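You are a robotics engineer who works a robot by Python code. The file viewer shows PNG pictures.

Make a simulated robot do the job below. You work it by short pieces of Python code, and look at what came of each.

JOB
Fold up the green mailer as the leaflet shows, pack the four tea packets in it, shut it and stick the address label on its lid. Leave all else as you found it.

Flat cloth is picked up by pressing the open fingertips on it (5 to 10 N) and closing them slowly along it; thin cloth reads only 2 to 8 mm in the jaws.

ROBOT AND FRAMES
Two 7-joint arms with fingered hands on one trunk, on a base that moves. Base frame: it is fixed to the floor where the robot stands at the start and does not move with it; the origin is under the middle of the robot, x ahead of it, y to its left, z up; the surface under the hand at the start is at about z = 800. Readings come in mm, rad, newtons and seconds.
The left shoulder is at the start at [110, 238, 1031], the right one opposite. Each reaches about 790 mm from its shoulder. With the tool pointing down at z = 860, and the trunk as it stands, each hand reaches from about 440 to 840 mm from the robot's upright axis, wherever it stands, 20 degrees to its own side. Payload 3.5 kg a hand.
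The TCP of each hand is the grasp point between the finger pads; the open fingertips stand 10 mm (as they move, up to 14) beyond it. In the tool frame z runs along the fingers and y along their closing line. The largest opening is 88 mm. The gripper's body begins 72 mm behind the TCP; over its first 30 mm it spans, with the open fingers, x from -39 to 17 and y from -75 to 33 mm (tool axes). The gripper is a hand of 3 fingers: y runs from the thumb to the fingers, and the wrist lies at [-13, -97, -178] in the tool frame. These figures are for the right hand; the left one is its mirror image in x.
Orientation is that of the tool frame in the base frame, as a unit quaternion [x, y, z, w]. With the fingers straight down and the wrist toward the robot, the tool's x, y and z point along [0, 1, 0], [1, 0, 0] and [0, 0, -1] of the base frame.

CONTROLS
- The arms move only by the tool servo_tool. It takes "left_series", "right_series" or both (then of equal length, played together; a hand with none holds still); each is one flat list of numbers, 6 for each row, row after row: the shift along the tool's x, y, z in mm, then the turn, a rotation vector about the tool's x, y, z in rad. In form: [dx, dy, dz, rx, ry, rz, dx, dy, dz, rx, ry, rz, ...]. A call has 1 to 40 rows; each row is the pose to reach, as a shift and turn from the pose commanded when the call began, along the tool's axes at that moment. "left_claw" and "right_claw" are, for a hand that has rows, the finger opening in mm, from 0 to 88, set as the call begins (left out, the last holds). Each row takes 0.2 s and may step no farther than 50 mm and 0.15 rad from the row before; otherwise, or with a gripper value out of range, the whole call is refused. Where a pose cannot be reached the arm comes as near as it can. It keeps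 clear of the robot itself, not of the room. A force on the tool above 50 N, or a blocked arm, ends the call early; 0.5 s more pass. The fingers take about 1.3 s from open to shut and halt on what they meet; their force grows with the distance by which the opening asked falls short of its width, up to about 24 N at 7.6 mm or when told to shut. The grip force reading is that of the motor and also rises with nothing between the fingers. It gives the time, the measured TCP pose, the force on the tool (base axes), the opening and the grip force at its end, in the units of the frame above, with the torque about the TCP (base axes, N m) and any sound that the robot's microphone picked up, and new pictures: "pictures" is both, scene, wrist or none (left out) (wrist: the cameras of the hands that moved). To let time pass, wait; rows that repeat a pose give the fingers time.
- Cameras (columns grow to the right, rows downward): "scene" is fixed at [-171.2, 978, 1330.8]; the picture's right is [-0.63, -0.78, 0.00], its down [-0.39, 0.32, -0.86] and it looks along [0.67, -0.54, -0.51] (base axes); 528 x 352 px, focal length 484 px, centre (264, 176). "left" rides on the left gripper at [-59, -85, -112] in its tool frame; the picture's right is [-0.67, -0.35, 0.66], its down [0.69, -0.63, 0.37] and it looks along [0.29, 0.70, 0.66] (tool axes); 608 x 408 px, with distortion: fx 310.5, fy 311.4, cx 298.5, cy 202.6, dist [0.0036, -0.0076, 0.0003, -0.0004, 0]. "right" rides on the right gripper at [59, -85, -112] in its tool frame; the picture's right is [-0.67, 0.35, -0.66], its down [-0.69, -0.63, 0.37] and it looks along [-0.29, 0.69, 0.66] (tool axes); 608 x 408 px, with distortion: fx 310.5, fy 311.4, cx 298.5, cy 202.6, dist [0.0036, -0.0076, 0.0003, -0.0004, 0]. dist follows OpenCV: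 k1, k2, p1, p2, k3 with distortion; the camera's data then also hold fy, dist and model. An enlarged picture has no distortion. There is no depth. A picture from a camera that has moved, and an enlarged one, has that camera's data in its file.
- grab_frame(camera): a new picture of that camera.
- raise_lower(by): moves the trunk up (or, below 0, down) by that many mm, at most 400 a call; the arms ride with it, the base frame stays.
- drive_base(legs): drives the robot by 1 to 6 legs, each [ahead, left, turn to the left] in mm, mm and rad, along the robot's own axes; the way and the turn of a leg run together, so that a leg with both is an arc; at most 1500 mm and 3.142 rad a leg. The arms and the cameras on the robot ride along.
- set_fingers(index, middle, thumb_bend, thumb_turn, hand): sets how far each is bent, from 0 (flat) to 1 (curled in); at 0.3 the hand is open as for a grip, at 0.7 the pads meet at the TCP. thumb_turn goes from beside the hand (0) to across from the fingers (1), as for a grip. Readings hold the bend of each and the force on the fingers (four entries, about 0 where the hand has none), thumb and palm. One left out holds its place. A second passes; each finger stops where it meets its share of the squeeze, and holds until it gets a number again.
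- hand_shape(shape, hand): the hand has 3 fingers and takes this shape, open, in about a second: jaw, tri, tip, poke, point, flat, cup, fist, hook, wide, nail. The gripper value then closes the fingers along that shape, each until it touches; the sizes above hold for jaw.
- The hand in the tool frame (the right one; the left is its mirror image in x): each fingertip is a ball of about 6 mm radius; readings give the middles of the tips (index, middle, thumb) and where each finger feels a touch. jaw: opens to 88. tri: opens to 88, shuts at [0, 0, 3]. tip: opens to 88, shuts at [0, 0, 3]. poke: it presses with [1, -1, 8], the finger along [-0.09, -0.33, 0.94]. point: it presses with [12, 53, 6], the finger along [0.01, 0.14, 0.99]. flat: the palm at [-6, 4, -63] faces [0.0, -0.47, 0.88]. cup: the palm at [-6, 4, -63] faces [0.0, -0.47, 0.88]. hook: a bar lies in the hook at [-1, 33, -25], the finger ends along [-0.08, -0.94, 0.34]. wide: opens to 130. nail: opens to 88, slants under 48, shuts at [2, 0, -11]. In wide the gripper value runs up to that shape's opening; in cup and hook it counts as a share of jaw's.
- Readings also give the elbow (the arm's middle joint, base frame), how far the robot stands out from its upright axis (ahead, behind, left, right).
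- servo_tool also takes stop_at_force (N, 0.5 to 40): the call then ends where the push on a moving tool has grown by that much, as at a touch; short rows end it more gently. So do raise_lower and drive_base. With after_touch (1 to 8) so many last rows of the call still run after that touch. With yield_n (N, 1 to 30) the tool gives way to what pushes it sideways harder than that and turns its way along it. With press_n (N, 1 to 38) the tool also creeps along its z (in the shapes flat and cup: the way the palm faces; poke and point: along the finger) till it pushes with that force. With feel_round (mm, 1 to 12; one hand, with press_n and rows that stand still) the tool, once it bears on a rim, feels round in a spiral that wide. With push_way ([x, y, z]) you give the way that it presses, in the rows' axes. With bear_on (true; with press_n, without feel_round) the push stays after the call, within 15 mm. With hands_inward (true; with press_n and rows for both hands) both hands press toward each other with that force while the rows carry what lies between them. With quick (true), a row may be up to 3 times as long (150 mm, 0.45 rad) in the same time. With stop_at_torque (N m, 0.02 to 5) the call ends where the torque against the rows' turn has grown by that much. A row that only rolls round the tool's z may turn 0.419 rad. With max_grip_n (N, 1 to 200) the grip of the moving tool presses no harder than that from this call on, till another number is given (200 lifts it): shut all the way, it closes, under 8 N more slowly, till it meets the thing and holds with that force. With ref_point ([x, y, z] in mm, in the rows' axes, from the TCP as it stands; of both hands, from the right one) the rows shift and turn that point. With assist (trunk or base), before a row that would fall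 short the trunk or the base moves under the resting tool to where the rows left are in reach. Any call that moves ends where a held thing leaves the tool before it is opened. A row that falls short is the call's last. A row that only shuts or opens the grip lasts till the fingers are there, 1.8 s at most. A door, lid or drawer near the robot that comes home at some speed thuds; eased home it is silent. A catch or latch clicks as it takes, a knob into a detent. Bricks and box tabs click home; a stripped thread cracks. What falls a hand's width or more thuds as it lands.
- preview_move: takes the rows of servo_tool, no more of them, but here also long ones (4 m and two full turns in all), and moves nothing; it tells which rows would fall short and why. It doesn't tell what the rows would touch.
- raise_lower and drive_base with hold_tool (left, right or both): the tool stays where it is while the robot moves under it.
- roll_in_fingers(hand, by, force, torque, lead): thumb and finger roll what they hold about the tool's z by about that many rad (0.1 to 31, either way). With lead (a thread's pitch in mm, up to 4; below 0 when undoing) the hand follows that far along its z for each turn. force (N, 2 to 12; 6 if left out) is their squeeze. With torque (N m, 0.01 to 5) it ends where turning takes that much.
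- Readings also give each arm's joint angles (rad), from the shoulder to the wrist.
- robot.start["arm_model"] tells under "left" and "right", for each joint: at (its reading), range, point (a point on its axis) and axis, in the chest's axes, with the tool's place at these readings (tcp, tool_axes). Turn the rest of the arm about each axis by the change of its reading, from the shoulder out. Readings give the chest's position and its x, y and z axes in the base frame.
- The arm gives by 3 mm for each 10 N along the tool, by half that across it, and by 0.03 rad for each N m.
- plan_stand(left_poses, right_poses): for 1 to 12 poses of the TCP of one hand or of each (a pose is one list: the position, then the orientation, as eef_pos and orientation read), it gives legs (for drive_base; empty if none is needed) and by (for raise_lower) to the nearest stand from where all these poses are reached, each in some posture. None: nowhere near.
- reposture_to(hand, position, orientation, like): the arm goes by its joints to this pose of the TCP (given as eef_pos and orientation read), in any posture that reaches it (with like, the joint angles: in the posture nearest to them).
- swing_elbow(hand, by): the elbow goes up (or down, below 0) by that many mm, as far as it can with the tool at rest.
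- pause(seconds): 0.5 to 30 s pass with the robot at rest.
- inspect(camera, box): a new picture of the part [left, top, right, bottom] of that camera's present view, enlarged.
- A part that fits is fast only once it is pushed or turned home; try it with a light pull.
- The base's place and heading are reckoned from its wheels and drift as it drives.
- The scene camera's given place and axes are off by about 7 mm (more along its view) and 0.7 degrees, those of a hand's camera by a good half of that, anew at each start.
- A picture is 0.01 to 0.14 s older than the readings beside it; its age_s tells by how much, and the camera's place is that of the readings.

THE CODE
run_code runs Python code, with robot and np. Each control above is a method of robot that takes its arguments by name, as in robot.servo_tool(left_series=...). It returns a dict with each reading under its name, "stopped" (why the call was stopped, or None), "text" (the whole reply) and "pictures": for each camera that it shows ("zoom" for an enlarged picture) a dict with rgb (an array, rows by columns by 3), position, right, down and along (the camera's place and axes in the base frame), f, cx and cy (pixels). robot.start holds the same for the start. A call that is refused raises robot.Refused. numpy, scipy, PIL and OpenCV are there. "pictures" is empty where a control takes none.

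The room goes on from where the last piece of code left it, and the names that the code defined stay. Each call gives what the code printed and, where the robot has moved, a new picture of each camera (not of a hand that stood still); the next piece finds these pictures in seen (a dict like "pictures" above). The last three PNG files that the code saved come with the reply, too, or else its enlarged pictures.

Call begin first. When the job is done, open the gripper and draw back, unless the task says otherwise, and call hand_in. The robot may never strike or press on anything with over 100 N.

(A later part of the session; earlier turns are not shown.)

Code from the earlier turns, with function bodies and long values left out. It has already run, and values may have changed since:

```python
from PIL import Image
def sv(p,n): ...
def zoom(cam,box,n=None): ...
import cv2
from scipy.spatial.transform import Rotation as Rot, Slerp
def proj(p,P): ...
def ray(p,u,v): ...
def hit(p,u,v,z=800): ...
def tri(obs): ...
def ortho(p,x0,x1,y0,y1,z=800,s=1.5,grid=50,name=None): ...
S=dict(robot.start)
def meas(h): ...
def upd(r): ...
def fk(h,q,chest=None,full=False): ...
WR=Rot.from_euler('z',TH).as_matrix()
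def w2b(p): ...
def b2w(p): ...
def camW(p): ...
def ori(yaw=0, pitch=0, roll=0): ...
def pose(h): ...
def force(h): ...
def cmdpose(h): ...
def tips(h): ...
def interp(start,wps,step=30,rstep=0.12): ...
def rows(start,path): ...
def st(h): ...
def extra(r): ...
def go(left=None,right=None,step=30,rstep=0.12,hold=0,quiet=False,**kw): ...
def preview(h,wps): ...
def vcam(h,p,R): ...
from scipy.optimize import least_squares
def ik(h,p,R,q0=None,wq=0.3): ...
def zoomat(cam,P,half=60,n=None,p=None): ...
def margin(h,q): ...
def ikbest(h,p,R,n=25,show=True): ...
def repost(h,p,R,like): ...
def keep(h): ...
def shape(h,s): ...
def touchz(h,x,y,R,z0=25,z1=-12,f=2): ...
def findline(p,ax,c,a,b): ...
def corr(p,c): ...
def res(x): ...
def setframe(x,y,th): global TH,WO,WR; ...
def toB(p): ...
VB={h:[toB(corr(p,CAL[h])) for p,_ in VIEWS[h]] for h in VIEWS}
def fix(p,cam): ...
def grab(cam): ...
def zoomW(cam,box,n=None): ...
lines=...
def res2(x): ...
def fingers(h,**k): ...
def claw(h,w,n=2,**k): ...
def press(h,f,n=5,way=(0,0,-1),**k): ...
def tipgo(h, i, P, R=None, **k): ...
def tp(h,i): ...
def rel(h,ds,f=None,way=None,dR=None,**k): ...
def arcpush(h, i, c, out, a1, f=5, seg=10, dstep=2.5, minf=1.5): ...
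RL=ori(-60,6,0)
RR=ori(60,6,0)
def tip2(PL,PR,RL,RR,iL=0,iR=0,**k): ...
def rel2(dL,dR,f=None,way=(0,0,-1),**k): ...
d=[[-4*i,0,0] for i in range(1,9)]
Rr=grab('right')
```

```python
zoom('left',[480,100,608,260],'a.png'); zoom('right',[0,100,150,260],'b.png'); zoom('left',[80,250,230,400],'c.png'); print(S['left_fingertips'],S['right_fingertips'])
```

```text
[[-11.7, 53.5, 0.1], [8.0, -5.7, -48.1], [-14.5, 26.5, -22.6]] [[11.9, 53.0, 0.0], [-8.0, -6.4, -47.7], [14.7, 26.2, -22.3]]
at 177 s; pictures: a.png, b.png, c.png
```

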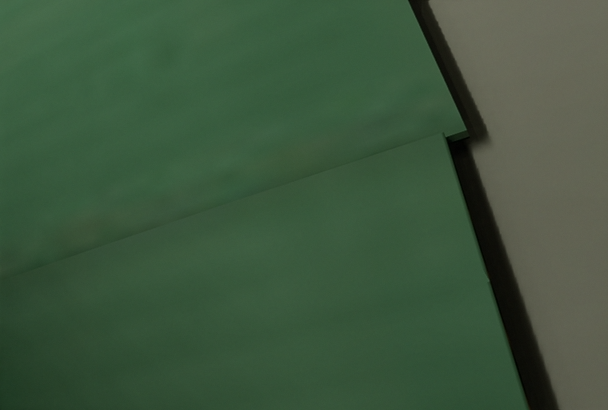

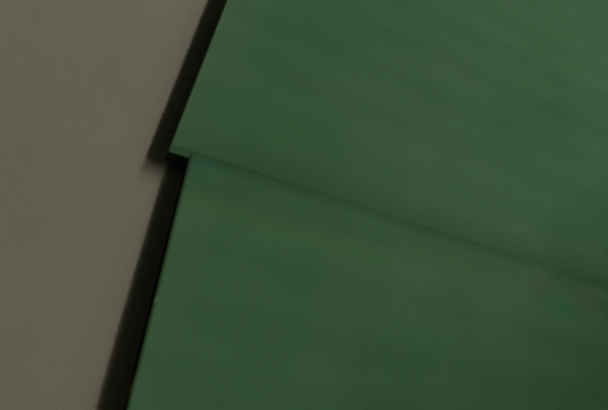

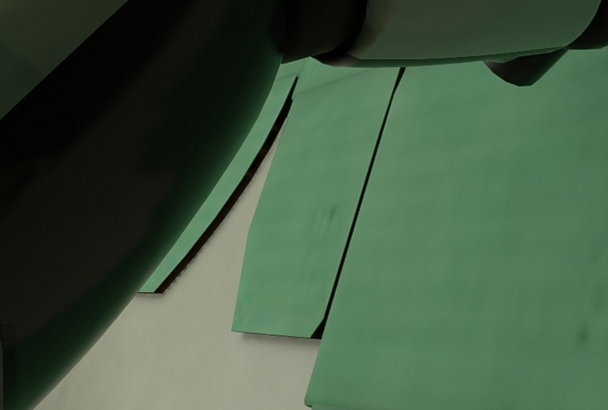

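```python
tip2([[-32,70,50]],[[-32,-70,50]],RL,RR,quiet=True)
RL=ori(-25,0,0); RR=ori(25,0,0)
tip2([[30,210,50],[68,210,30],[68,210,10]],[[30,-210,50],[68,-210,30],[68,-210,10]],RL,RR)
rel2([[0,0,0]]*7,[[0,0,0]]*7,2.5); tp('left',0);tp('right',0)
d=[[-4*i,0,0] for i in range(1,11)]
rel2(d,d,2.5); tp('left',0);tp('right',0)
Rr=grab('right'); ortho(Rr,-260,300,-290,290,z=2,s=1.6,name='a.png',grid=20);
```

```text
left p [ 24.7 241.7  11. ] z [-0.    0.01 -1.  ] y [ 0.91 -0.42 -0.  ] F [ 0.3 -0.6 -0.5] w 0.0 ff [0.1, 0.1, 0.1, 0.1, 0.0, 0.0] point q [1.16, 1.3, -0.84, 1.82, 1.52, -1.13, 0.73]
right p [  23.1 -240.    10.6] z [ 0. -0. -1.] y [ 0.91  0.42 -0.  ] F [-0.7  0.1 -0.1] w 0.1 ff [0.1, 0.0, 0.1, 0.1, 0.0, 0.1] point q [1.26, 1.25, -0.96, 1.81, 1.49, -1.11, 0.77]
left tip [ 68.1 209.    4.1] F [-1.6 -0.7  1.6] ff [1.4, 0.0, 0.1, 0.0, 0.1, 0.0] touch [[-12.3, 52.9, 3.9], None, None]
right tip [  68.  -209.1    4.1] F [ 0.1 -1.   0.9] ff [2.1, 0.0, 0.0, 0.0, 0.1, 0.1] touch [[11.2, 53.3, 3.4], None, None]
left tip [ 30.2 209.    4.3] F [0.7 0.1 3.7] ff [2.8, 0.0, 0.0, 0.0, 0.0, 0.1] touch [[-12.2, 53.4, 3.6], None, None]
right tip [  27.9 -209.8    3.1] F [0.8 0.4 2.1] ff [2.4, 0.0, 0.1, 0.0, 0.0, 0.0] touch [[12.4, 52.9, 3.4], None, None]
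at 185 s; pictures: scene, right, left, a.png
```

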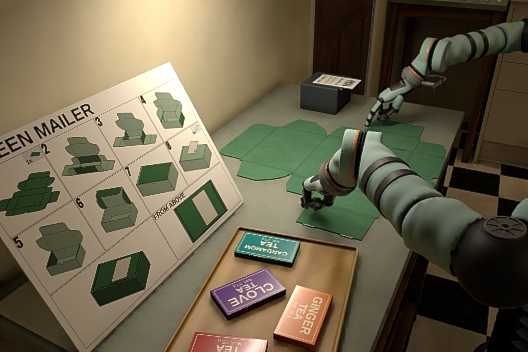

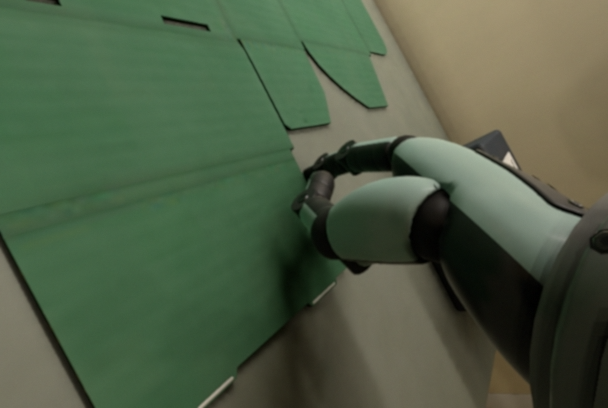

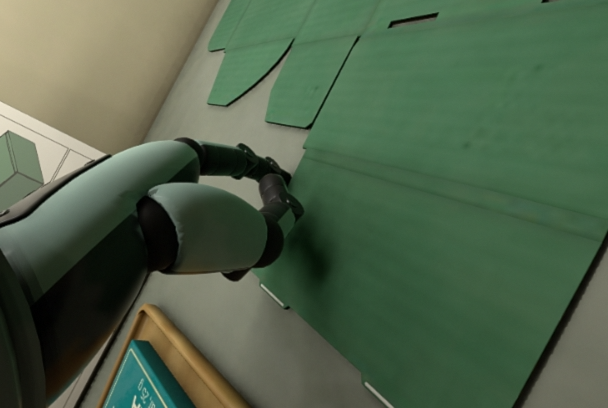

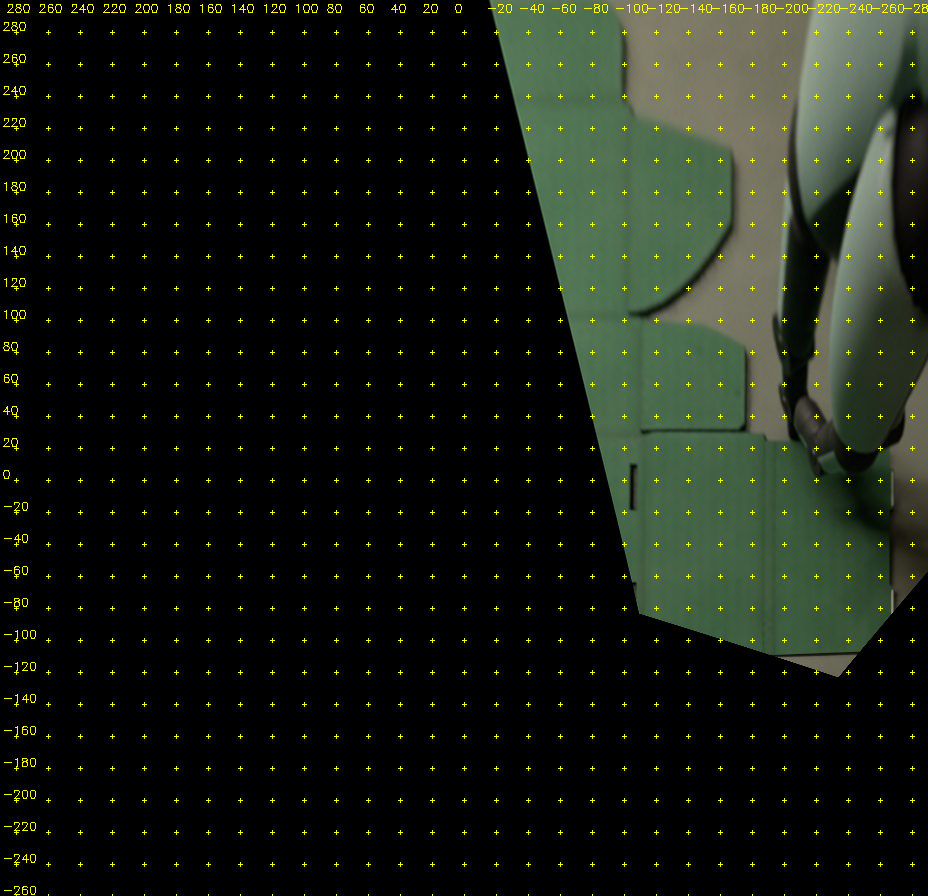

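```python
d=[[-3.7*i,0,0] for i in range(1,10)]
rel2(d,d,2.5); tp('left',0);tp('right',0)
rel2([[3,0,0],[3,0,15],[0,0,40]],[[3,0,0],[3,0,15],[0,0,40]])
go(left=([-130,190,130],ori(-45,0,0)),right=([-130,-190,130],ori(45,0,0)))
def fitbox(cams,x,y,th,use=('xf','xb','xl','xt','ylf','yrf','ylb','yrb','yll','yrl'),z=2):
    # returns the pose of the flat blank from crease lines
    for it in range(2):
        ob=[]
        for p in cams:
            q=inbox(p,x,y,th)
            for k in use:
                ax,c,segs=lines[k]
                for a,b in segs:
                    uv=findline(q,ax,c,a,b)
                    if uv is not None: ob.append((p,k,uv))
        f=lambda v:np.array([hit(inbox(p,*v),*uv,z=z)[lines[k][0]]-lines[k][1] for p,k,uv in ob])
        s=least_squares(f,[x,y,th],loss='soft_l1',f_scale=.5,x_scale=[1,1,.005]); x,y,th=s.x
    print('box',np.round(s.x,3),len(ob),np.round(np.median(np.abs(s.fun)),2)); return s.x
def inbox(p,x,y,th):
    R=Rot.from_euler('z',th).as_matrix(); q=dict(p); q['position']=(p['position']-[x,y,0])@R
    for k in('right','down','along'): q[k]=p[k]@R
    return q
L=grab('left');Rr=grab('right')
BX=fitbox([L,Rr],-74,0,0); fitbox([L],*BX); fitbox([Rr],*BX)
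ortho(L,-260,300,-290,290,z=2,s=1.6,name='a.png',grid=20);
```

```text
left tip [ -5.4 209.1   3. ] F [ 0.2 -0.1  1.8] ff [1.9, 0.1, 0.0, 0.0, 0.1, 0.1] touch [[-11.2, 52.0, 4.9], None, None]
right tip [  -7.9 -209.1    3.4] F [ 1.8 -0.3  2.2] ff [2.8, 0.0, 0.1, 0.1, 0.0, 0.0] touch [[12.5, 52.0, 3.5], None, None]
left p [-131.6  191.   129.5] z [-0. -0. -1.] y [ 0.71 -0.71  0.  ] F [ 0.7 -0.2 -0.5] w 80.4 ff [0.0, 0.1, 0.1, 0.0, 0.1, 0.0] point q [1.23, 1.66, -0.65, 2.36, 1.97, -1.19, 0.69]
right p [-129.6 -189.9  129.2] z [-0.  0. -1.] y [0.71 0.71 0.  ] F [ 0.  -0.4 -0.7] w 0.1 ff [0.0, 0.0, 0.0, 0.0, 0.0, 0.0] point q [1.38, 1.57, -0.78, 2.34, 1.93, -1.22, 0.74]
box [-7.599e+01  8.930e-01 -5.000e-03] 36 1.14
box [-77.045  -0.175  -0.   ] 18 0.22
box [-7.4509e+01  2.6790e+00 -1.0000e-03] 18 0.8
at 190 s; pictures: scene, right, left, a.png
```

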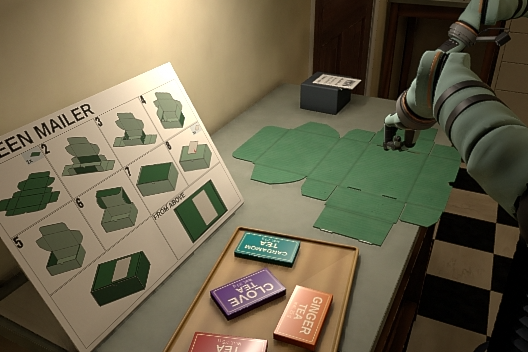

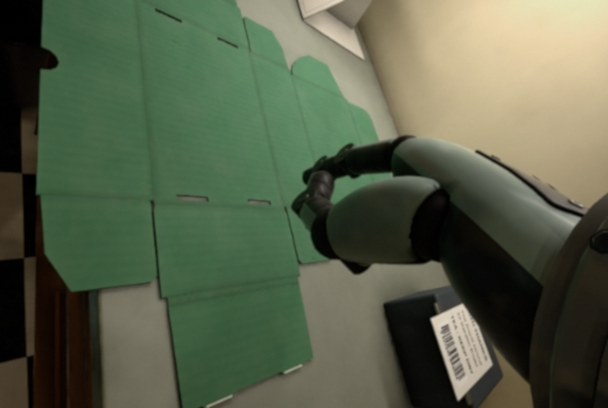

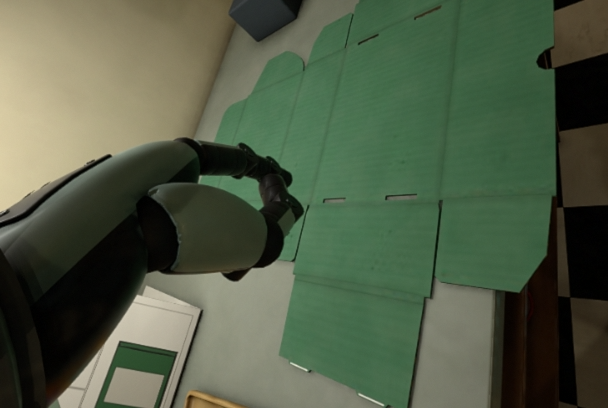

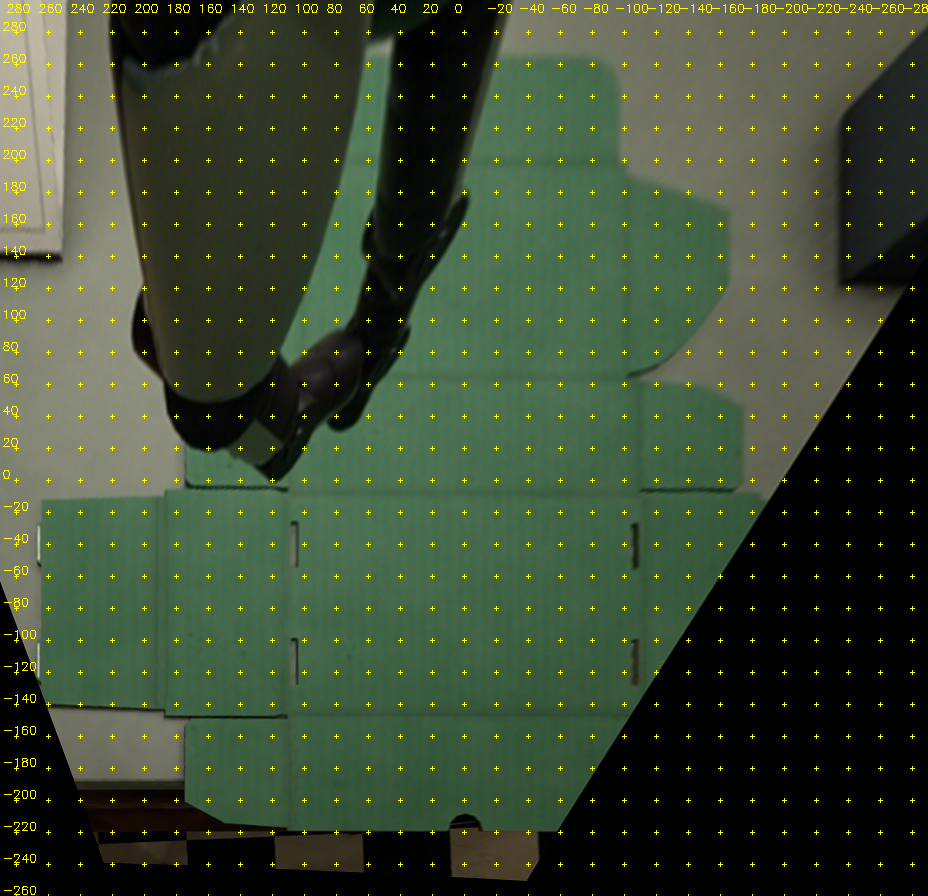

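```python
r=upd(robot.raise_lower(by=120,hold_tool='both')); extra(r); st('left');st('right'); print(S['chest position'],S['chest axes'],S['robot x, y, heading'],S['trunk travel left (down, up)'])
shape('left','jaw'); shape('right','nail'); claw('right',48); fingers('right',index=0.93)
RL=ori(-90,1,0)
go(left=[([-80,50,60],RL),([-80,50,15],RL)])
press('left',14,n=8,bear_on=True); print(S['left_finger forces'])
RR=ori(20,0,0)
off=np.array(S['right_fingertips'][2])
preview('right',[(np.array(p)-RR@off,RR) for p in [[-240,-70,60],[-240,-70,-12],[-205,-70,-12],[-120,-70,60]]])
```

```text
left p [-129.9  191.7  128.3] z [-0.01 -0.   -1.  ] y [ 0.71 -0.7  -0.  ] F [-0.2  0.5 -0.4] w 80.4 ff [0.1, 0.0, 0.0, 0.0, 0.1, 0.0] point q [0.9, 1.35, -0.88, 2.17, 1.5, -1.02, 0.58]
right p [-128.3 -190.4  129.4] z [-0.  0. -1.] y [ 0.71  0.71 -0.  ] F [-0.6 -0.1  0.4] w 0.1 ff [0.1, 0.1, 0.1, 0.1, 0.0, 0.0] point q [1.02, 1.3, -1.0, 2.14, 1.49, -1.01, 0.61]
[-80.7, -10.9, 1164.6] [[0.9192, 0.3733, -0.1255], [-0.3763, 0.9265, -0.0001], [0.1162, 0.0473, 0.9921]] [-89.7, -14.3, 0.39] [-242.0, 213.0]
left jaw [[-4.8, 50.5, 1.7], [8.9, 42.2, 3.2], [-1.2, -45.8, 2.6]] [0.3, 0.37, 0.33, 0.96]
right nail [[1.8, 50.0, 2.2], [-8.2, -3.3, -41.0], [1.7, -44.8, 3.3]] [0.3, 0.94, 0.34, 0.96]
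right w 48.3 [[-0.2, 29.7, -9.7], [-7.4, -3.5, -39.1], [0.1, -30.4, -11.1]] [0.1, 0.1, 0.0, 0.1, 0.0, 0.1]
right [[4.7, -0.1, -24.2], [-7.4, -3.5, -39.1], [0.3, -30.9, -10.8]] [0.83, 0.93, 0.38, 1.0] [0.1, 0.1, 0.0, 0.1, 0.1, 0.0]
left p [-78.4  49.7  13.6] z [ 0.   -0.02 -1.  ] y [-0.   -1.    0.02] F [-0.6  0.6 -0.2] w 88.0 ff [0.0, 0.0, 0.0, 0.0, 0.0, 0.1] jaw q [1.02, 0.68, -1.01, 1.44, 1.91, -1.17, -0.53]
left p [-80.1  49.6  10.1] z [ 0.01 -0.03 -1.  ] y [-0.   -1.    0.03] F [-0.2  4.4 16.8] w 80.1 ff [0.0, 11.5, 0.1, 0.1, 4.7, 0.0] jaw q [1.0, 0.67, -1.0, 1.42, 1.91, -1.16, -0.56]
[[-85.0, -1.0, 10.1], [-71.1, -0.3, 8.8], [-79.9, 100.7, 8.5]]
[0.0, 11.5, 0.1, 0.1, 4.7, 0.0]
every row is in reach
right fingertips at the last pose, as now bent (base frame): [[369.0, 119.0, 886.0], [383.0, 118.0, 887.0], [358.0, 104.0, 859.0]]
at 202 s; pictures: scene, right, left
```

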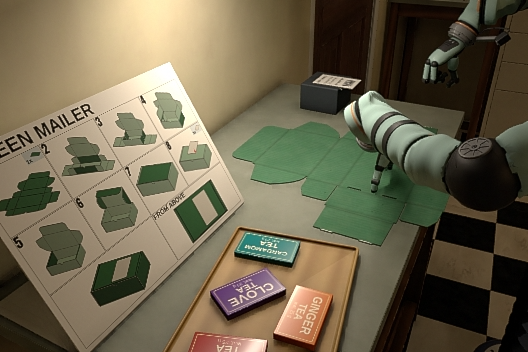

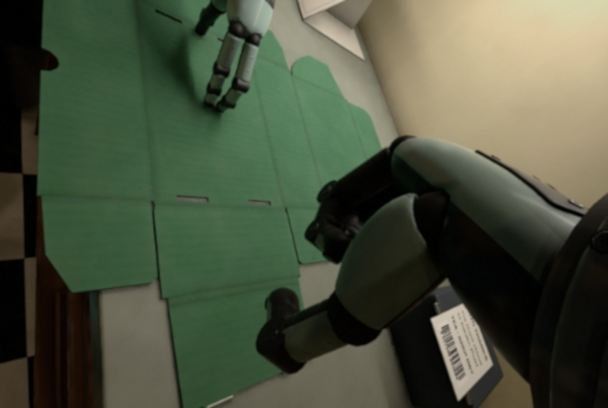

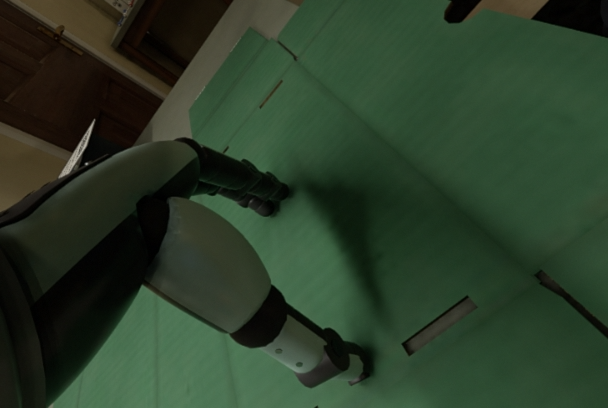

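```python
def arcpt(c,out,a,r,n=0,up=(0,0,1)):
    out=np.array(out,float);up=np.array(up,float);t=np.radians(a)
    return np.array(c,float)+r*(out*np.cos(t)+up*np.sin(t))+n*(out*np.sin(t)-up*np.cos(t))
RR=ori(20,15,0)
tipgo('right',2,[[-238,-70,70],[-238,-70,10]],RR,quiet=True)
tipgo('right',2,[[-238,-70,-10],[-204,-70,-10]],RR,step=4,stop_at_force=4); tp('right',2)
zoomat('right',tips('right')[2],100,'a.png')
C=[-145,-70,1]
for a0,a1 in((0,15),(15,30),(30,45)):
    As=np.arange(a0+5,a1+.1,5)
    tipgo('right',2,[arcpt(C,[-1,0,0],a,58,7.5) for a in As],[ori(20,15-a/6,0) for a in As],hold=2,quiet=True); print(a1,S['right_mean force']@WR); tp('right',2)
zoomat('right',tips('right')[2],100,'b.png');
```

```text
STOPPED: stopped in row 14 (right hand): the force on the tool changed by as much as was asked; the commanded pose now lies on the row's line, as far along as the tool got
right p [-176.9  -59.4  -11.8] z [ 0.24  0.09 -0.97] y [0.91 0.33 0.26] F [-0.8 -0.8  0.9] w 17.8 ff [0.0, 0.1, 0.1, 0.0, 0.1, 0.1] fingers q [0.68, 0.7, -1.25, 2.11, 0.27, -1.41, 1.68]
right tip [-207.7  -70.2   -9.4] F [-0.8 -0.8  0.9] ff [0.0, 0.1, 0.1, 0.0, 0.1, 0.1] touch [[12.5, 52.0, 3.5], None, None]
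15 [-2.558084    0.06485552 -2.46      ]
right tip [-204.7  -71.2    7.5] F [-3.1 -0.1 -1.9] ff [0.0, 0.0, 0.0, 0.1, 4.3, 0.1] touch [None, None, [-0.9, -36.5, -18.8]]
30 [-3.43980488 -1.67926842 -3.75      ]
right tip [-200.4  -69.8   23.2] F [-2.7 -0.6 -3.3] ff [0.1, 0.1, 0.1, 0.0, 5.7, 0.0] touch [None, None, [-0.4, -31.0, -15.2]]
45 [-3.76855973 -1.14858938 -3.02      ]
right tip [-190.2  -70.7   35.4] F [-3.1 -1.5 -2.6] ff [0.1, 0.0, 0.2, 0.0, 5.6, 0.0] touch [None, None, [0.0, -29.8, -14.7]]
at 214 s; pictures: scene, right, a.png, b.png
```

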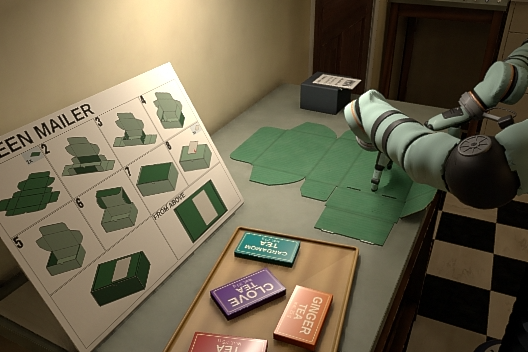

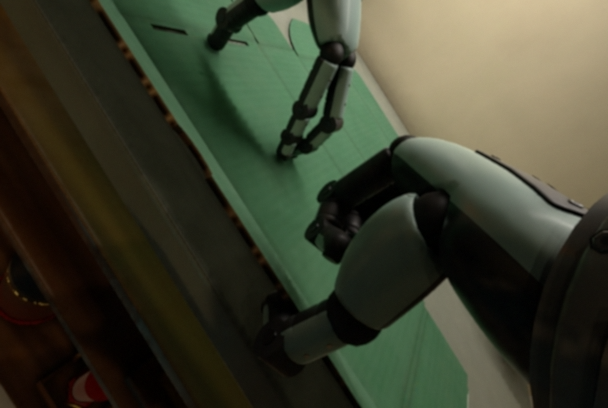

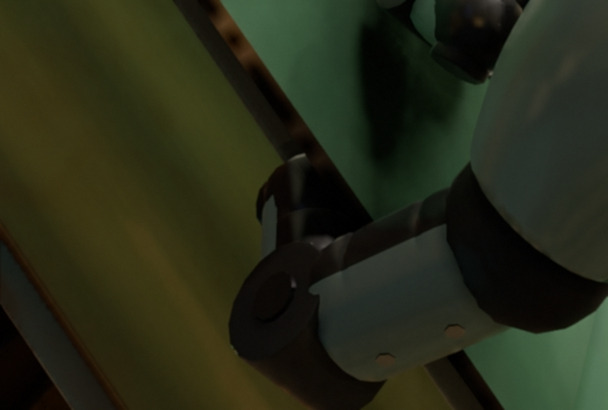

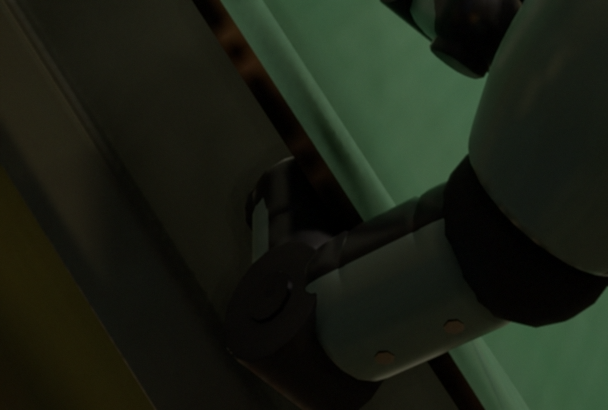

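```python
press('left',22,n=5,bear_on=True); print(S['left_finger forces'])
def mf(h): return np.round(np.array(S[h+'_mean force'])@WR,1)
for a0,a1 in((45,60),(60,80),(80,100)):
    As=np.arange(a0+5,a1+.1,5)
    tipgo('right',2,[arcpt(C,[-1,0,0],a,58,7.5) for a in As],[ori(20,max(0,15-a/6),0) for a in As],hold=2,quiet=True); print(a1,mf('right')); tp('right',2)
for a in (90,80,70,60):
    tipgo('right',2,[arcpt(C,[-1,0,0],a,58,7.5)],ori(20,0,0),step=6,hold=3,quiet=True); print(a,mf('right'),S['right_finger forces'])
    if S['right_finger forces'][4]<0.3: break
print(S['left_finger forces'])
```

```text
left p [-77.8  49.1  11. ] z [ 0.01 -0.02 -1.  ] y [ 0.   -1.    0.02] F [ 3.3  1.7 21.6] w 77.3 ff [0.0, 12.0, 0.0, 0.0, 9.3, 0.0] jaw q [1.01, 0.66, -1.01, 1.41, 1.9, -1.15, -0.55]
[[-82.5, -1.4, 10.4], [-68.6, -1.7, 8.9], [-77.7, 97.6, 8.7]]
[0.0, 12.0, 0.0, 0.0, 9.3, 0.0]
60 [-3.  -1.5 -3.4]
right tip [-180.2  -69.9   47.9] F [-3.3 -1.7 -3.1] ff [0.1, 0.0, 0.0, 0.0, 4.2, 0.0] touch [None, None, [-1.6, -29.4, -13.3]]
80 [-4.5 -1.  -0.4]
right tip [-165.5  -68.8   54.4] F [-4.6 -0.   0. ] ff [0.1, 0.0, 0.0, 0.0, 4.0, 0.1] touch [None, None, [-1.7, -27.6, -11.9]]
100 [-3.9  0.9 -0.9]
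right tip [-142.2  -68.1   60.4] F [-4.1  0.6 -0.4] ff [0.0, 0.0, 0.0, 0.0, 3.6, 0.0] touch [None, None, [-0.9, -27.8, -9.9]]
90 [-2.   0.9 -0. ] [0.1, 0.1, 0.1, 0.1, 2.0, 0.0]
80 [-1.3 -0.4 -0.2] [0.0, 0.1, 0.0, 0.0, 1.2, 0.0]
70 [-0.3  0.2 -0.3] [0.0, 0.0, 0.1, 0.0, 0.8, 0.1]
60 [-0.   0.3 -0.2] [0.1, 0.1, 0.1, 0.1, 0.0, 0.0]
[0.0, 12.6, 0.1, 0.0, 8.7, 0.0]
at 227 s; pictures: scene, right
```

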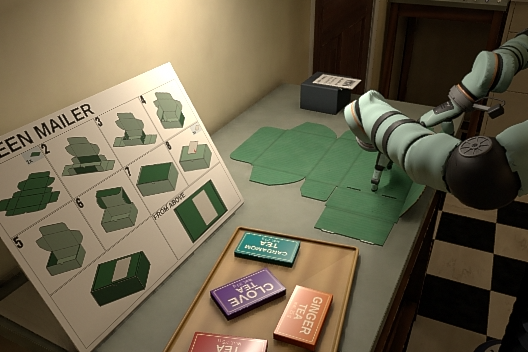

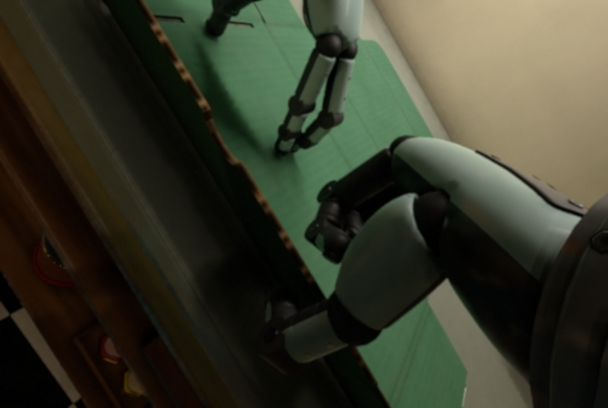

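```python
def mir(poly): return [(x,-y) for x,y in poly]
PAN={ # name: parent, hinge point, hinge axis (positive = fold up), polygon
'base':(None,None,None,[(-69,-112),(69,-112),(69,112),(-69,112)]),
'front':('base',(-69,0),(0,1),[(-69,-110),(-142,-110),(-142,-11),(-132,-5),(-132,5),(-142,11),(-142,110),(-69,110)]),
'back':('base',(69,0),(0,-1),[(69,-110),(141.6,-110),(141.6,110),(69,110)]),
'lid':('back',(141.6,0),(0,-1),[(141.6,-101.5),(275.2,-101.5),(275.2,101.5),(141.6,101.5)]),
'tuck':('lid',(275.2,0),(0,-1),[(275.2,-97),(322,-96),(336,-91),(342,-78),(342,78),(336,91),(322,96),(275.2,97)]),
'efL':('front',(0,110),(1,0),[(-72,110),(-72,170),(-76,175),(-124,175),(-138,149),(-140.5,110)]),
'ebL':('back',(0,110),(1,0),[(72,110),(72,170),(76,175),(124,175),(137,149),(139,110)]),
'sL':('base',(0,112),(1,0),[(-70,112),(-70,187),(70,187),(70,112)]),
'tL':('sL',(0,187),(1,0),[(-66,187),(-66,193),(66,193),(66,187)]),
'iL':('tL',(0,193),(1,0),[(-66,193),(-64,265),(-47,265),(-47,268),(-26,268),(-26,265),(26,265),(26,268),(47,268),(47,265),(64,265),(66,193)]),
'dL':('lid',(0,101.5),(1,0),[(144,101.5),(148,118),(160,137),(180,154),(200,165.5),(247,165.5),(268,101.5)]),
}
for k in ['efL','ebL','sL','tL','iL','dL']:
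    par,hp,ax,poly=PAN[k]; PAN[k[:-1]+'R']=(par[:-1]+'R' if par.endswith('L') else par,(0,-hp[1]),(-1,0),mir(poly))
ANG={k:0. for k in PAN}; BOX=np.array([-76,1,0.]); ZH=1.0
def panT(k,ang=None,box=None):
    ang=ang or ANG; box=BOX if box is None else box
    par,hp,ax,_=PAN[k]
    if par is None: return Rot.from_euler('z',box[2]).as_matrix(),np.array([box[0],box[1],ZH])
    R,t=panT(par,ang,box); Rh=Rot.from_rotvec(np.radians(ang[k])*np.array([*ax,0.])).as_matrix(); h=np.array([*hp,0.])
    return R@Rh,t+R@(h-Rh@h)
def pp(k,x,y,n=0,box=None,**a):
    R,t=panT(k,{**ANG,**a},box); return t+R@np.array([x,y,n])
def overlay(p,name=None,s=2,only=None,crop=None,**a):
    im=cv2.resize(p['rgb'],None,fx=s,fy=s,interpolation=cv2.INTER_CUBIC)
    im=(255*(im/255.)**0.7).astype(np.uint8)
    for k,(par,hp,ax,poly) in PAN.items():
        if only and k not in only: continue
        R,t=panT(k,{**ANG,**a}); P=t+np.c_[np.array(poly,float),np.zeros(len(poly))]@R.T
        for i in range(len(P)):
            uv=proj(p,np.linspace(P[i-1],P[i],8))
            for j in range(7):
                if not np.isnan(uv[j:j+2]).any() and np.abs(uv[j:j+2]).max()<3000: cv2.line(im,tuple(int(v) for v in (uv[j]+.5)*s),tuple(int(v) for v in (uv[j+1]+.5)*s),(255,60,60),1,cv2.LINE_AA)
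    if name: Image.fromarray(im).save(name)
    return im
tipgo('right',2,[arcpt(C,[-1,0,0],55,90,10)],ori(20,0,0),quiet=True)
go(right=([-130,-230,130],ori(60,0,0)))
ANG['front']=63
Rr=grab('right'); overlay(Rr,'a.png'); overlay(grab('left'),'b.png');overlay(grab('scene'),'c.png');
```

```text
right p [-129.5 -230.1  130.6] z [ 0.  0. -1.] y [0.5  0.87 0.  ] F [-0.1 -0.4  0.7] w 18.0 ff [0.0, 0.0, 0.1, 0.0, 0.1, 0.0] fingers q [0.92, 1.35, -0.89, 2.0, 1.88, -0.99, -0.03]
at 233 s; pictures: scene, right, a.png, b.png, c.png
```

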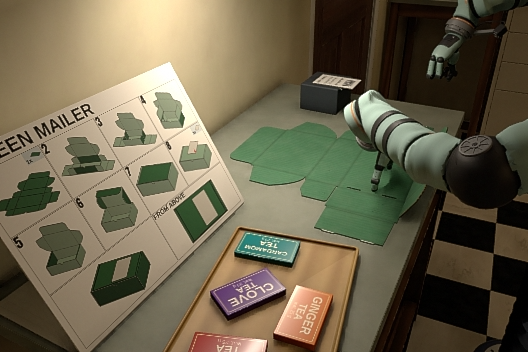

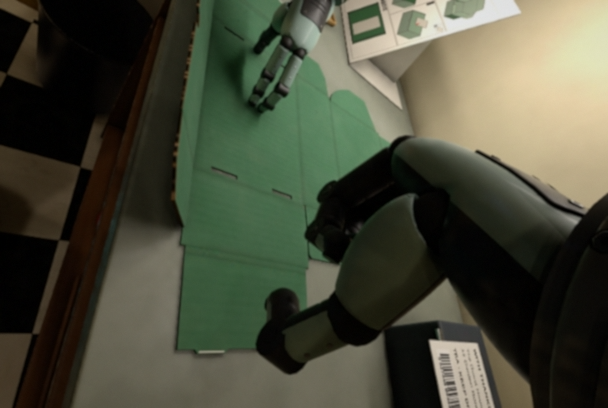

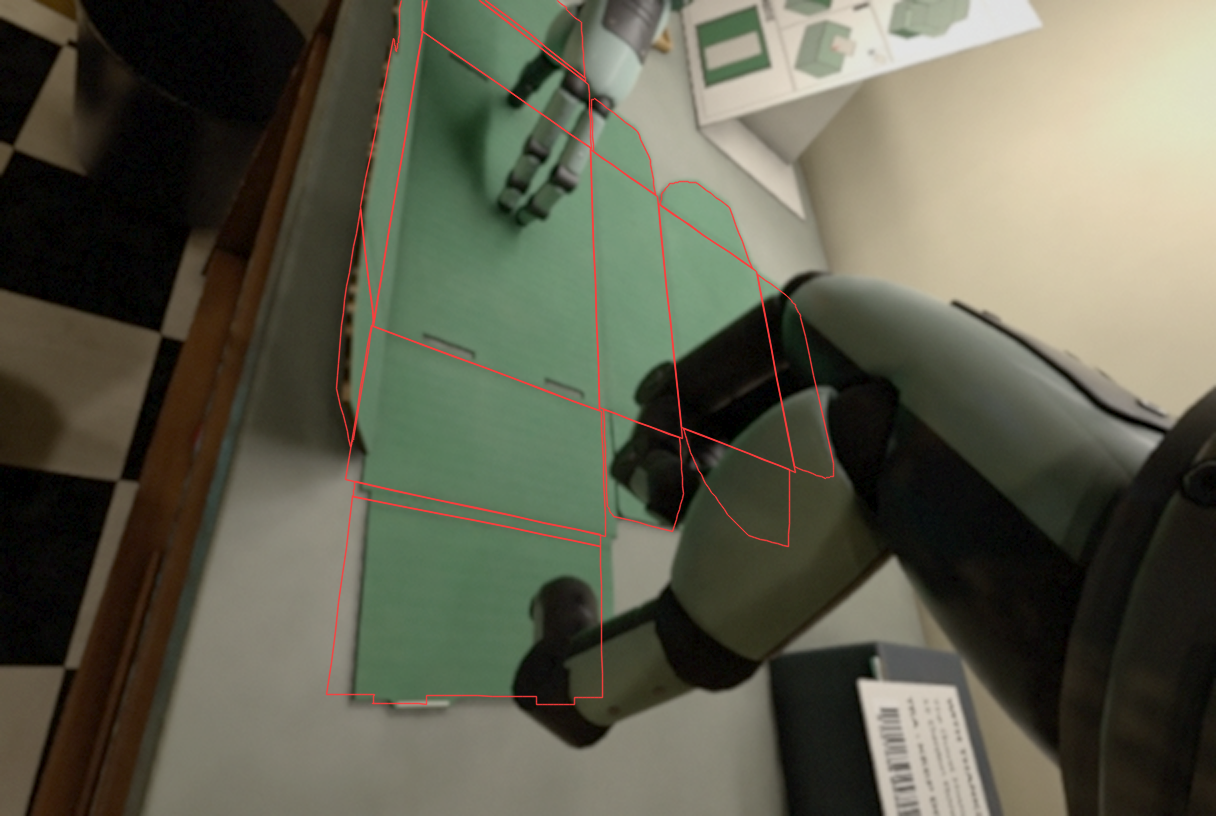

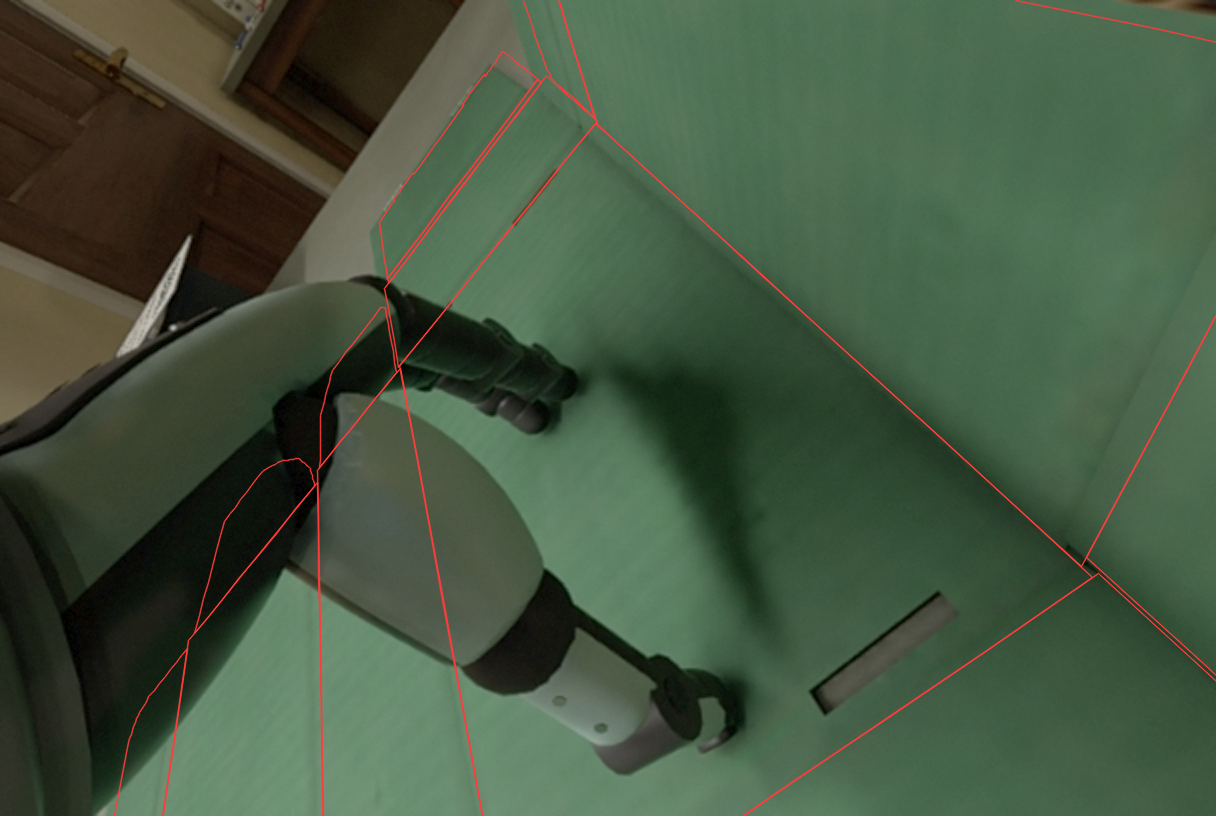

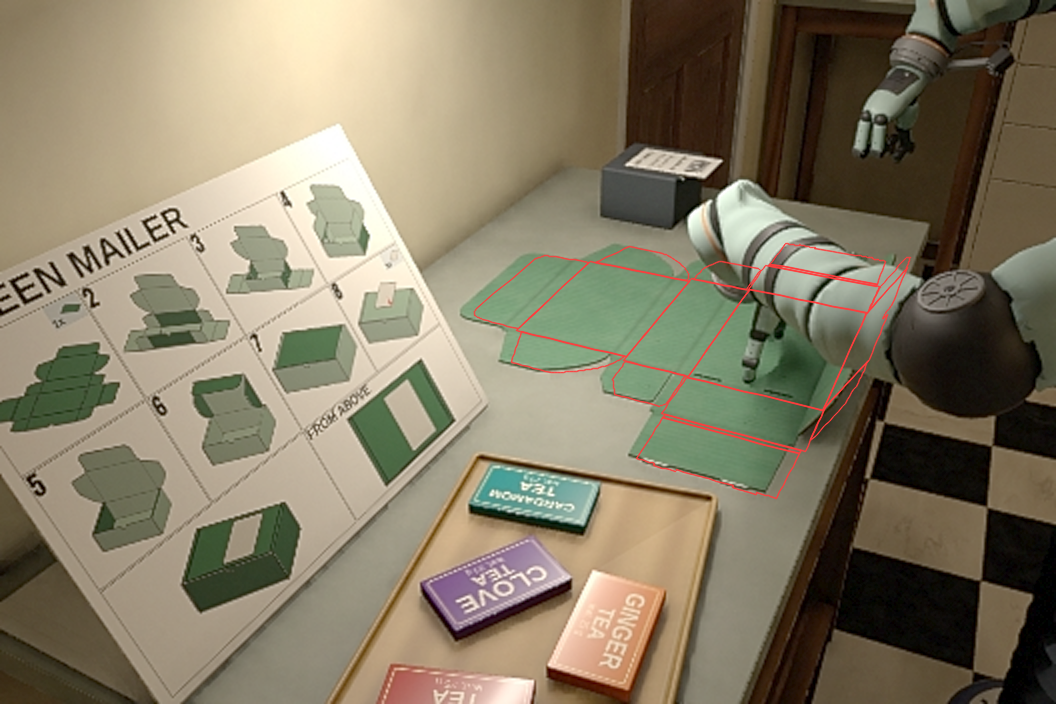

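```python
def fitpts(obs,free,box=True,apply=True):
    global BOX
    def f(v):
        b=v[:3] if box else BOX; a=dict(zip(free,v[3:] if box else v))
        return np.concatenate([proj(p,pp(k,x,y,box=b,**a))-[u/s,v_/s]+(0.5-0.5/s) for p,s,k,x,y,u,v_ in obs])
    x0=np.r_[BOX if box else [],[ANG[k] for k in free]]
    s=least_squares(f,x0,x_scale=np.r_[[1,1,.01] if box else [],np.ones(len(free))])
    print('fit',np.round(s.x,3).tolist(),'res',np.round(s.fun,1).tolist())
    if apply:
        if box: BOX=s.x[:3].copy()
        ANG.update(dict(zip(free,s.x[3:] if box else s.x)))
go(left=[(pose('left')[0]+[0,0,25],RL),([-80,110,110],ori(-70,0,0)),([-80,200,130],ori(-45,0,0))],right=([-100,-190,130],ori(35,0,0)))
L=grab('left');Rr=grab('right')
U=('xb','xl','xt','ylb','yrb','yll','yrl')
BOX=fitbox([L,Rr],-73,1,0.02,use=U); fitbox([L],*BOX,use=U); fitbox([Rr],*BOX,use=U)
overlay(L,'a.png');overlay(Rr,'b.png');
```

```text
left p [-81.  199.3 129. ] z [-0.    0.01 -1.  ] y [ 0.71 -0.71 -0.01] F [ 0.4 -0.6 -0.6] w 83.3 ff [0.0, 0.1, 0.0, 0.0, 0.0, 0.0] jaw q [0.99, 1.27, -0.93, 1.96, 1.61, -1.03, 0.42]
right p [ -97.9 -190.   129.2] z [-0.01 -0.01 -1.  ] y [ 0.82  0.57 -0.01] F [-0.8  0.1  0.2] w 18.0 ff [0.1, 0.0, 0.0, 0.0, 0.1, 0.0] fingers q [1.03, 1.22, -0.98, 2.08, 1.39, -1.12, 0.84]
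box [-7.396e+01  1.405e+00  2.200e-02] 33 0.34
box [-7.3684e+01  1.1700e+00  2.2000e-02] 15 0.18
box [-7.4231e+01  1.9390e+00  2.0000e-02] 18 0.31
at 238 s; pictures: scene, right, left, a.png, b.png
```

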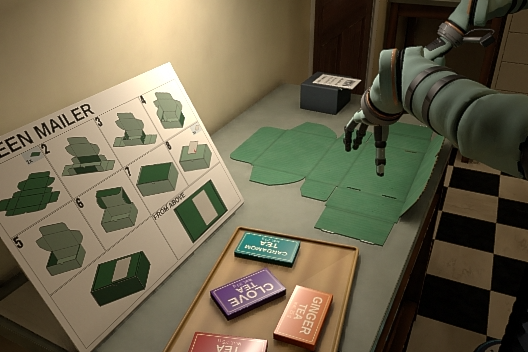

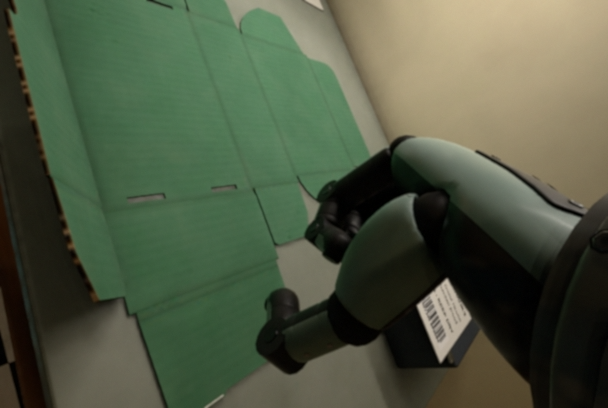

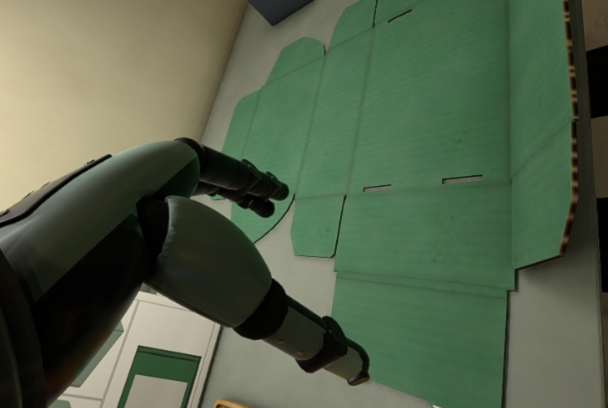

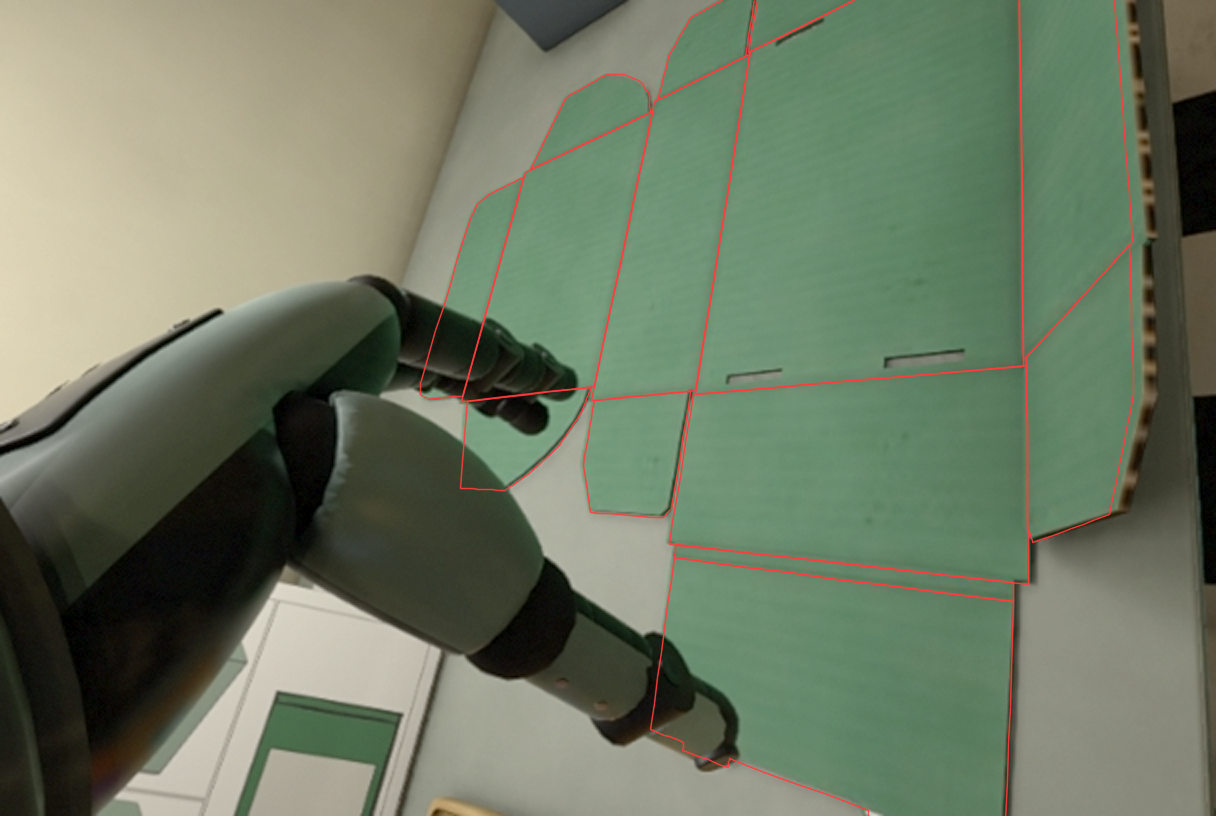

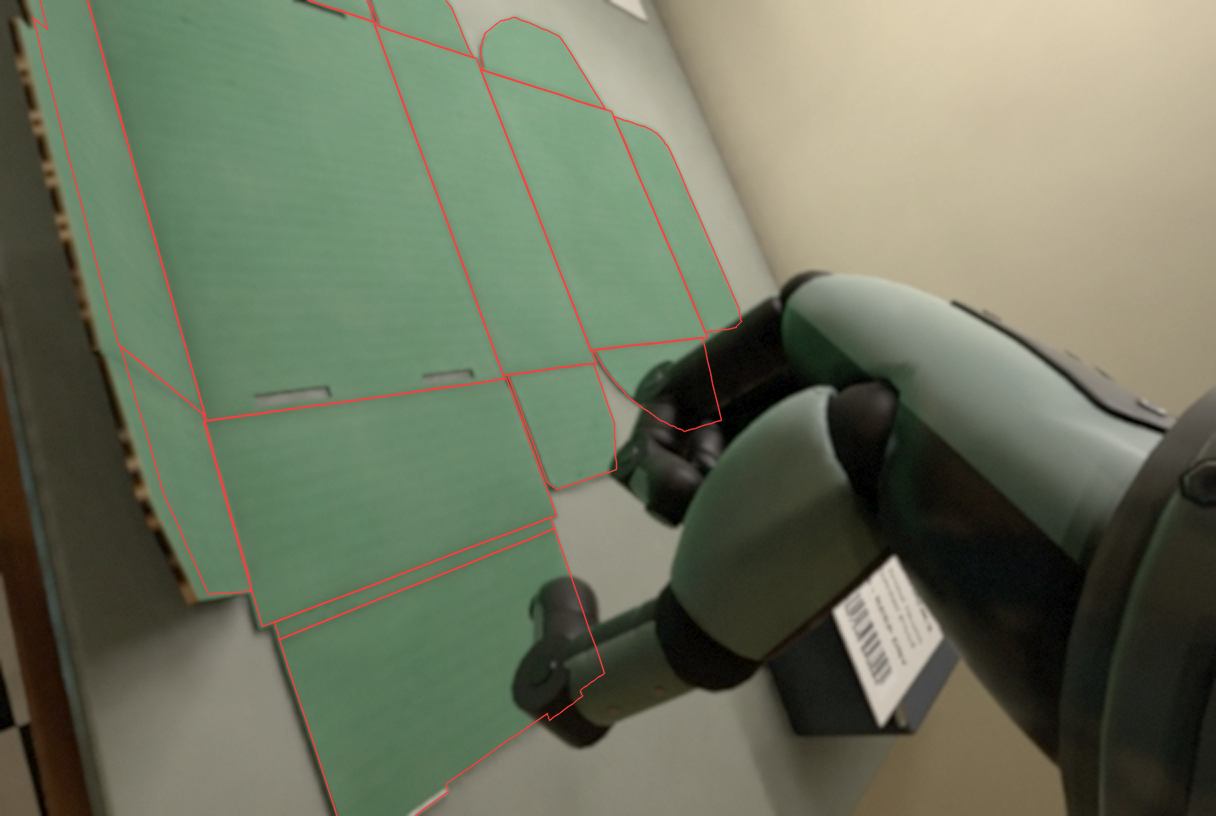

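```python
fitpts([(L,2,'efL',-124,175,1126,513),(L,2,'front',-142,110,1149,240),(Rr,2,'efR',-124,-175,192,601)],['front'],box=False)
def B(x,y,z=0): return np.array([BOX[0],BOX[1],0])+Rot.from_euler('z',BOX[2]).as_matrix()@np.array([x,y,z],float)
def Bo(yaw=0,pitch=0,roll=0): return ori(yaw+np.degrees(BOX[2]),pitch,roll)
def Bv(x,y,z=0): return Rot.from_euler('z',BOX[2]).as_matrix()@np.array([x,y,z],float)
RL=Bo(-90,1,-14)
print(RL[:,2])
go(left=[(B(96,105,70),RL),(B(96,105,17),RL)])
press('left',22,n=8,bear_on=True); print(S['left_finger forces'])
shape('right','jaw'); claw('right',45)
a=ANG['front']; RR=Bo(0,90-a,0)
go(right=[(pp('front',-69-125,-35),RR),(pp('front',-69-85,-35),RR)])
go(right=[(pp('front',-69-56,-35),RR)],step=5,stop_at_force=4)
zoomat('right',pose('right')[0],100,'a.png');
```

```text
fit [59.697] res [-1.0, 1.7, 1.6, 0.8, 1.3, -1.1]
[-0.24149902 -0.02216273 -0.97014795]
  > left hand out of reach, approached as far as the arm can: row 7 (row 7: the arm is stretched; short by 6.0 mm and 0.035 rad)
left p [ 16.  112.5  70.6] z [-0.23 -0.02 -0.97] y [ 0.05 -1.    0.01] F [ 1.   0.5 -0.4] w 83.3 ff [0.1, 0.0, 0.0, 0.1, 0.0, 0.0] jaw q [1.34, 0.44, -0.91, 0.47, 2.41, -1.75, -0.74]
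  > left hand out of reach, approached as far as the arm can: row 4 (row 4: the arm is stretched; short by 0.0 mm and 0.0 rad)
left p [ 16.7 112.2  48.6] z [-0.24 -0.02 -0.97] y [ 0.05 -1.    0.01] F [-0.8 -0.3  0.4] w 83.3 ff [0.0, 0.0, 0.0, 0.0, 0.0, 0.0] jaw q [1.35, 0.36, -0.9, 0.3, 2.4, -1.76, -0.84]
[[14.0, 61.5, 48.6], [26.4, 62.1, 44.1], [13.2, 162.0, 46.6]]
[0.0, 0.0, 0.0, 0.0, 0.0, 0.0]
right jaw [[4.9, 46.5, 2.4], [-9.4, 41.9, 4.2], [1.3, -49.5, 1.9]] [0.32, 0.36, 0.33, 0.97]
right w 44.7 [[5.0, 27.8, 2.6], [-8.6, 28.1, 2.8], [0.0, -29.7, 3.1]] [0.0, 0.1, 0.0, 0.0, 0.1, 0.1]
right p [-185.  -36.   74.] z [ 0.5   0.01 -0.86] y [0.86 0.01 0.5 ] F [-0.4  0.1 -0.2] w 44.7 ff [0.0, 0.0, 0.0, 0.1, 0.1, 0.1] jaw q [0.7, 0.47, -1.3, 2.22, 0.24, -2.16, 2.13]
right p [-170.5  -34.1   49.9] z [ 0.5   0.01 -0.87] y [0.86 0.02 0.5 ] F [-0.3 -0.6  0.5] w 44.7 ff [0.1, 0.0, 0.0, 0.0, 0.0, 0.1] jaw q [0.72, 0.48, -1.33, 2.13, 0.19, -2.05, 2.15]
at 249 s; pictures: scene, right, left, a.png
```

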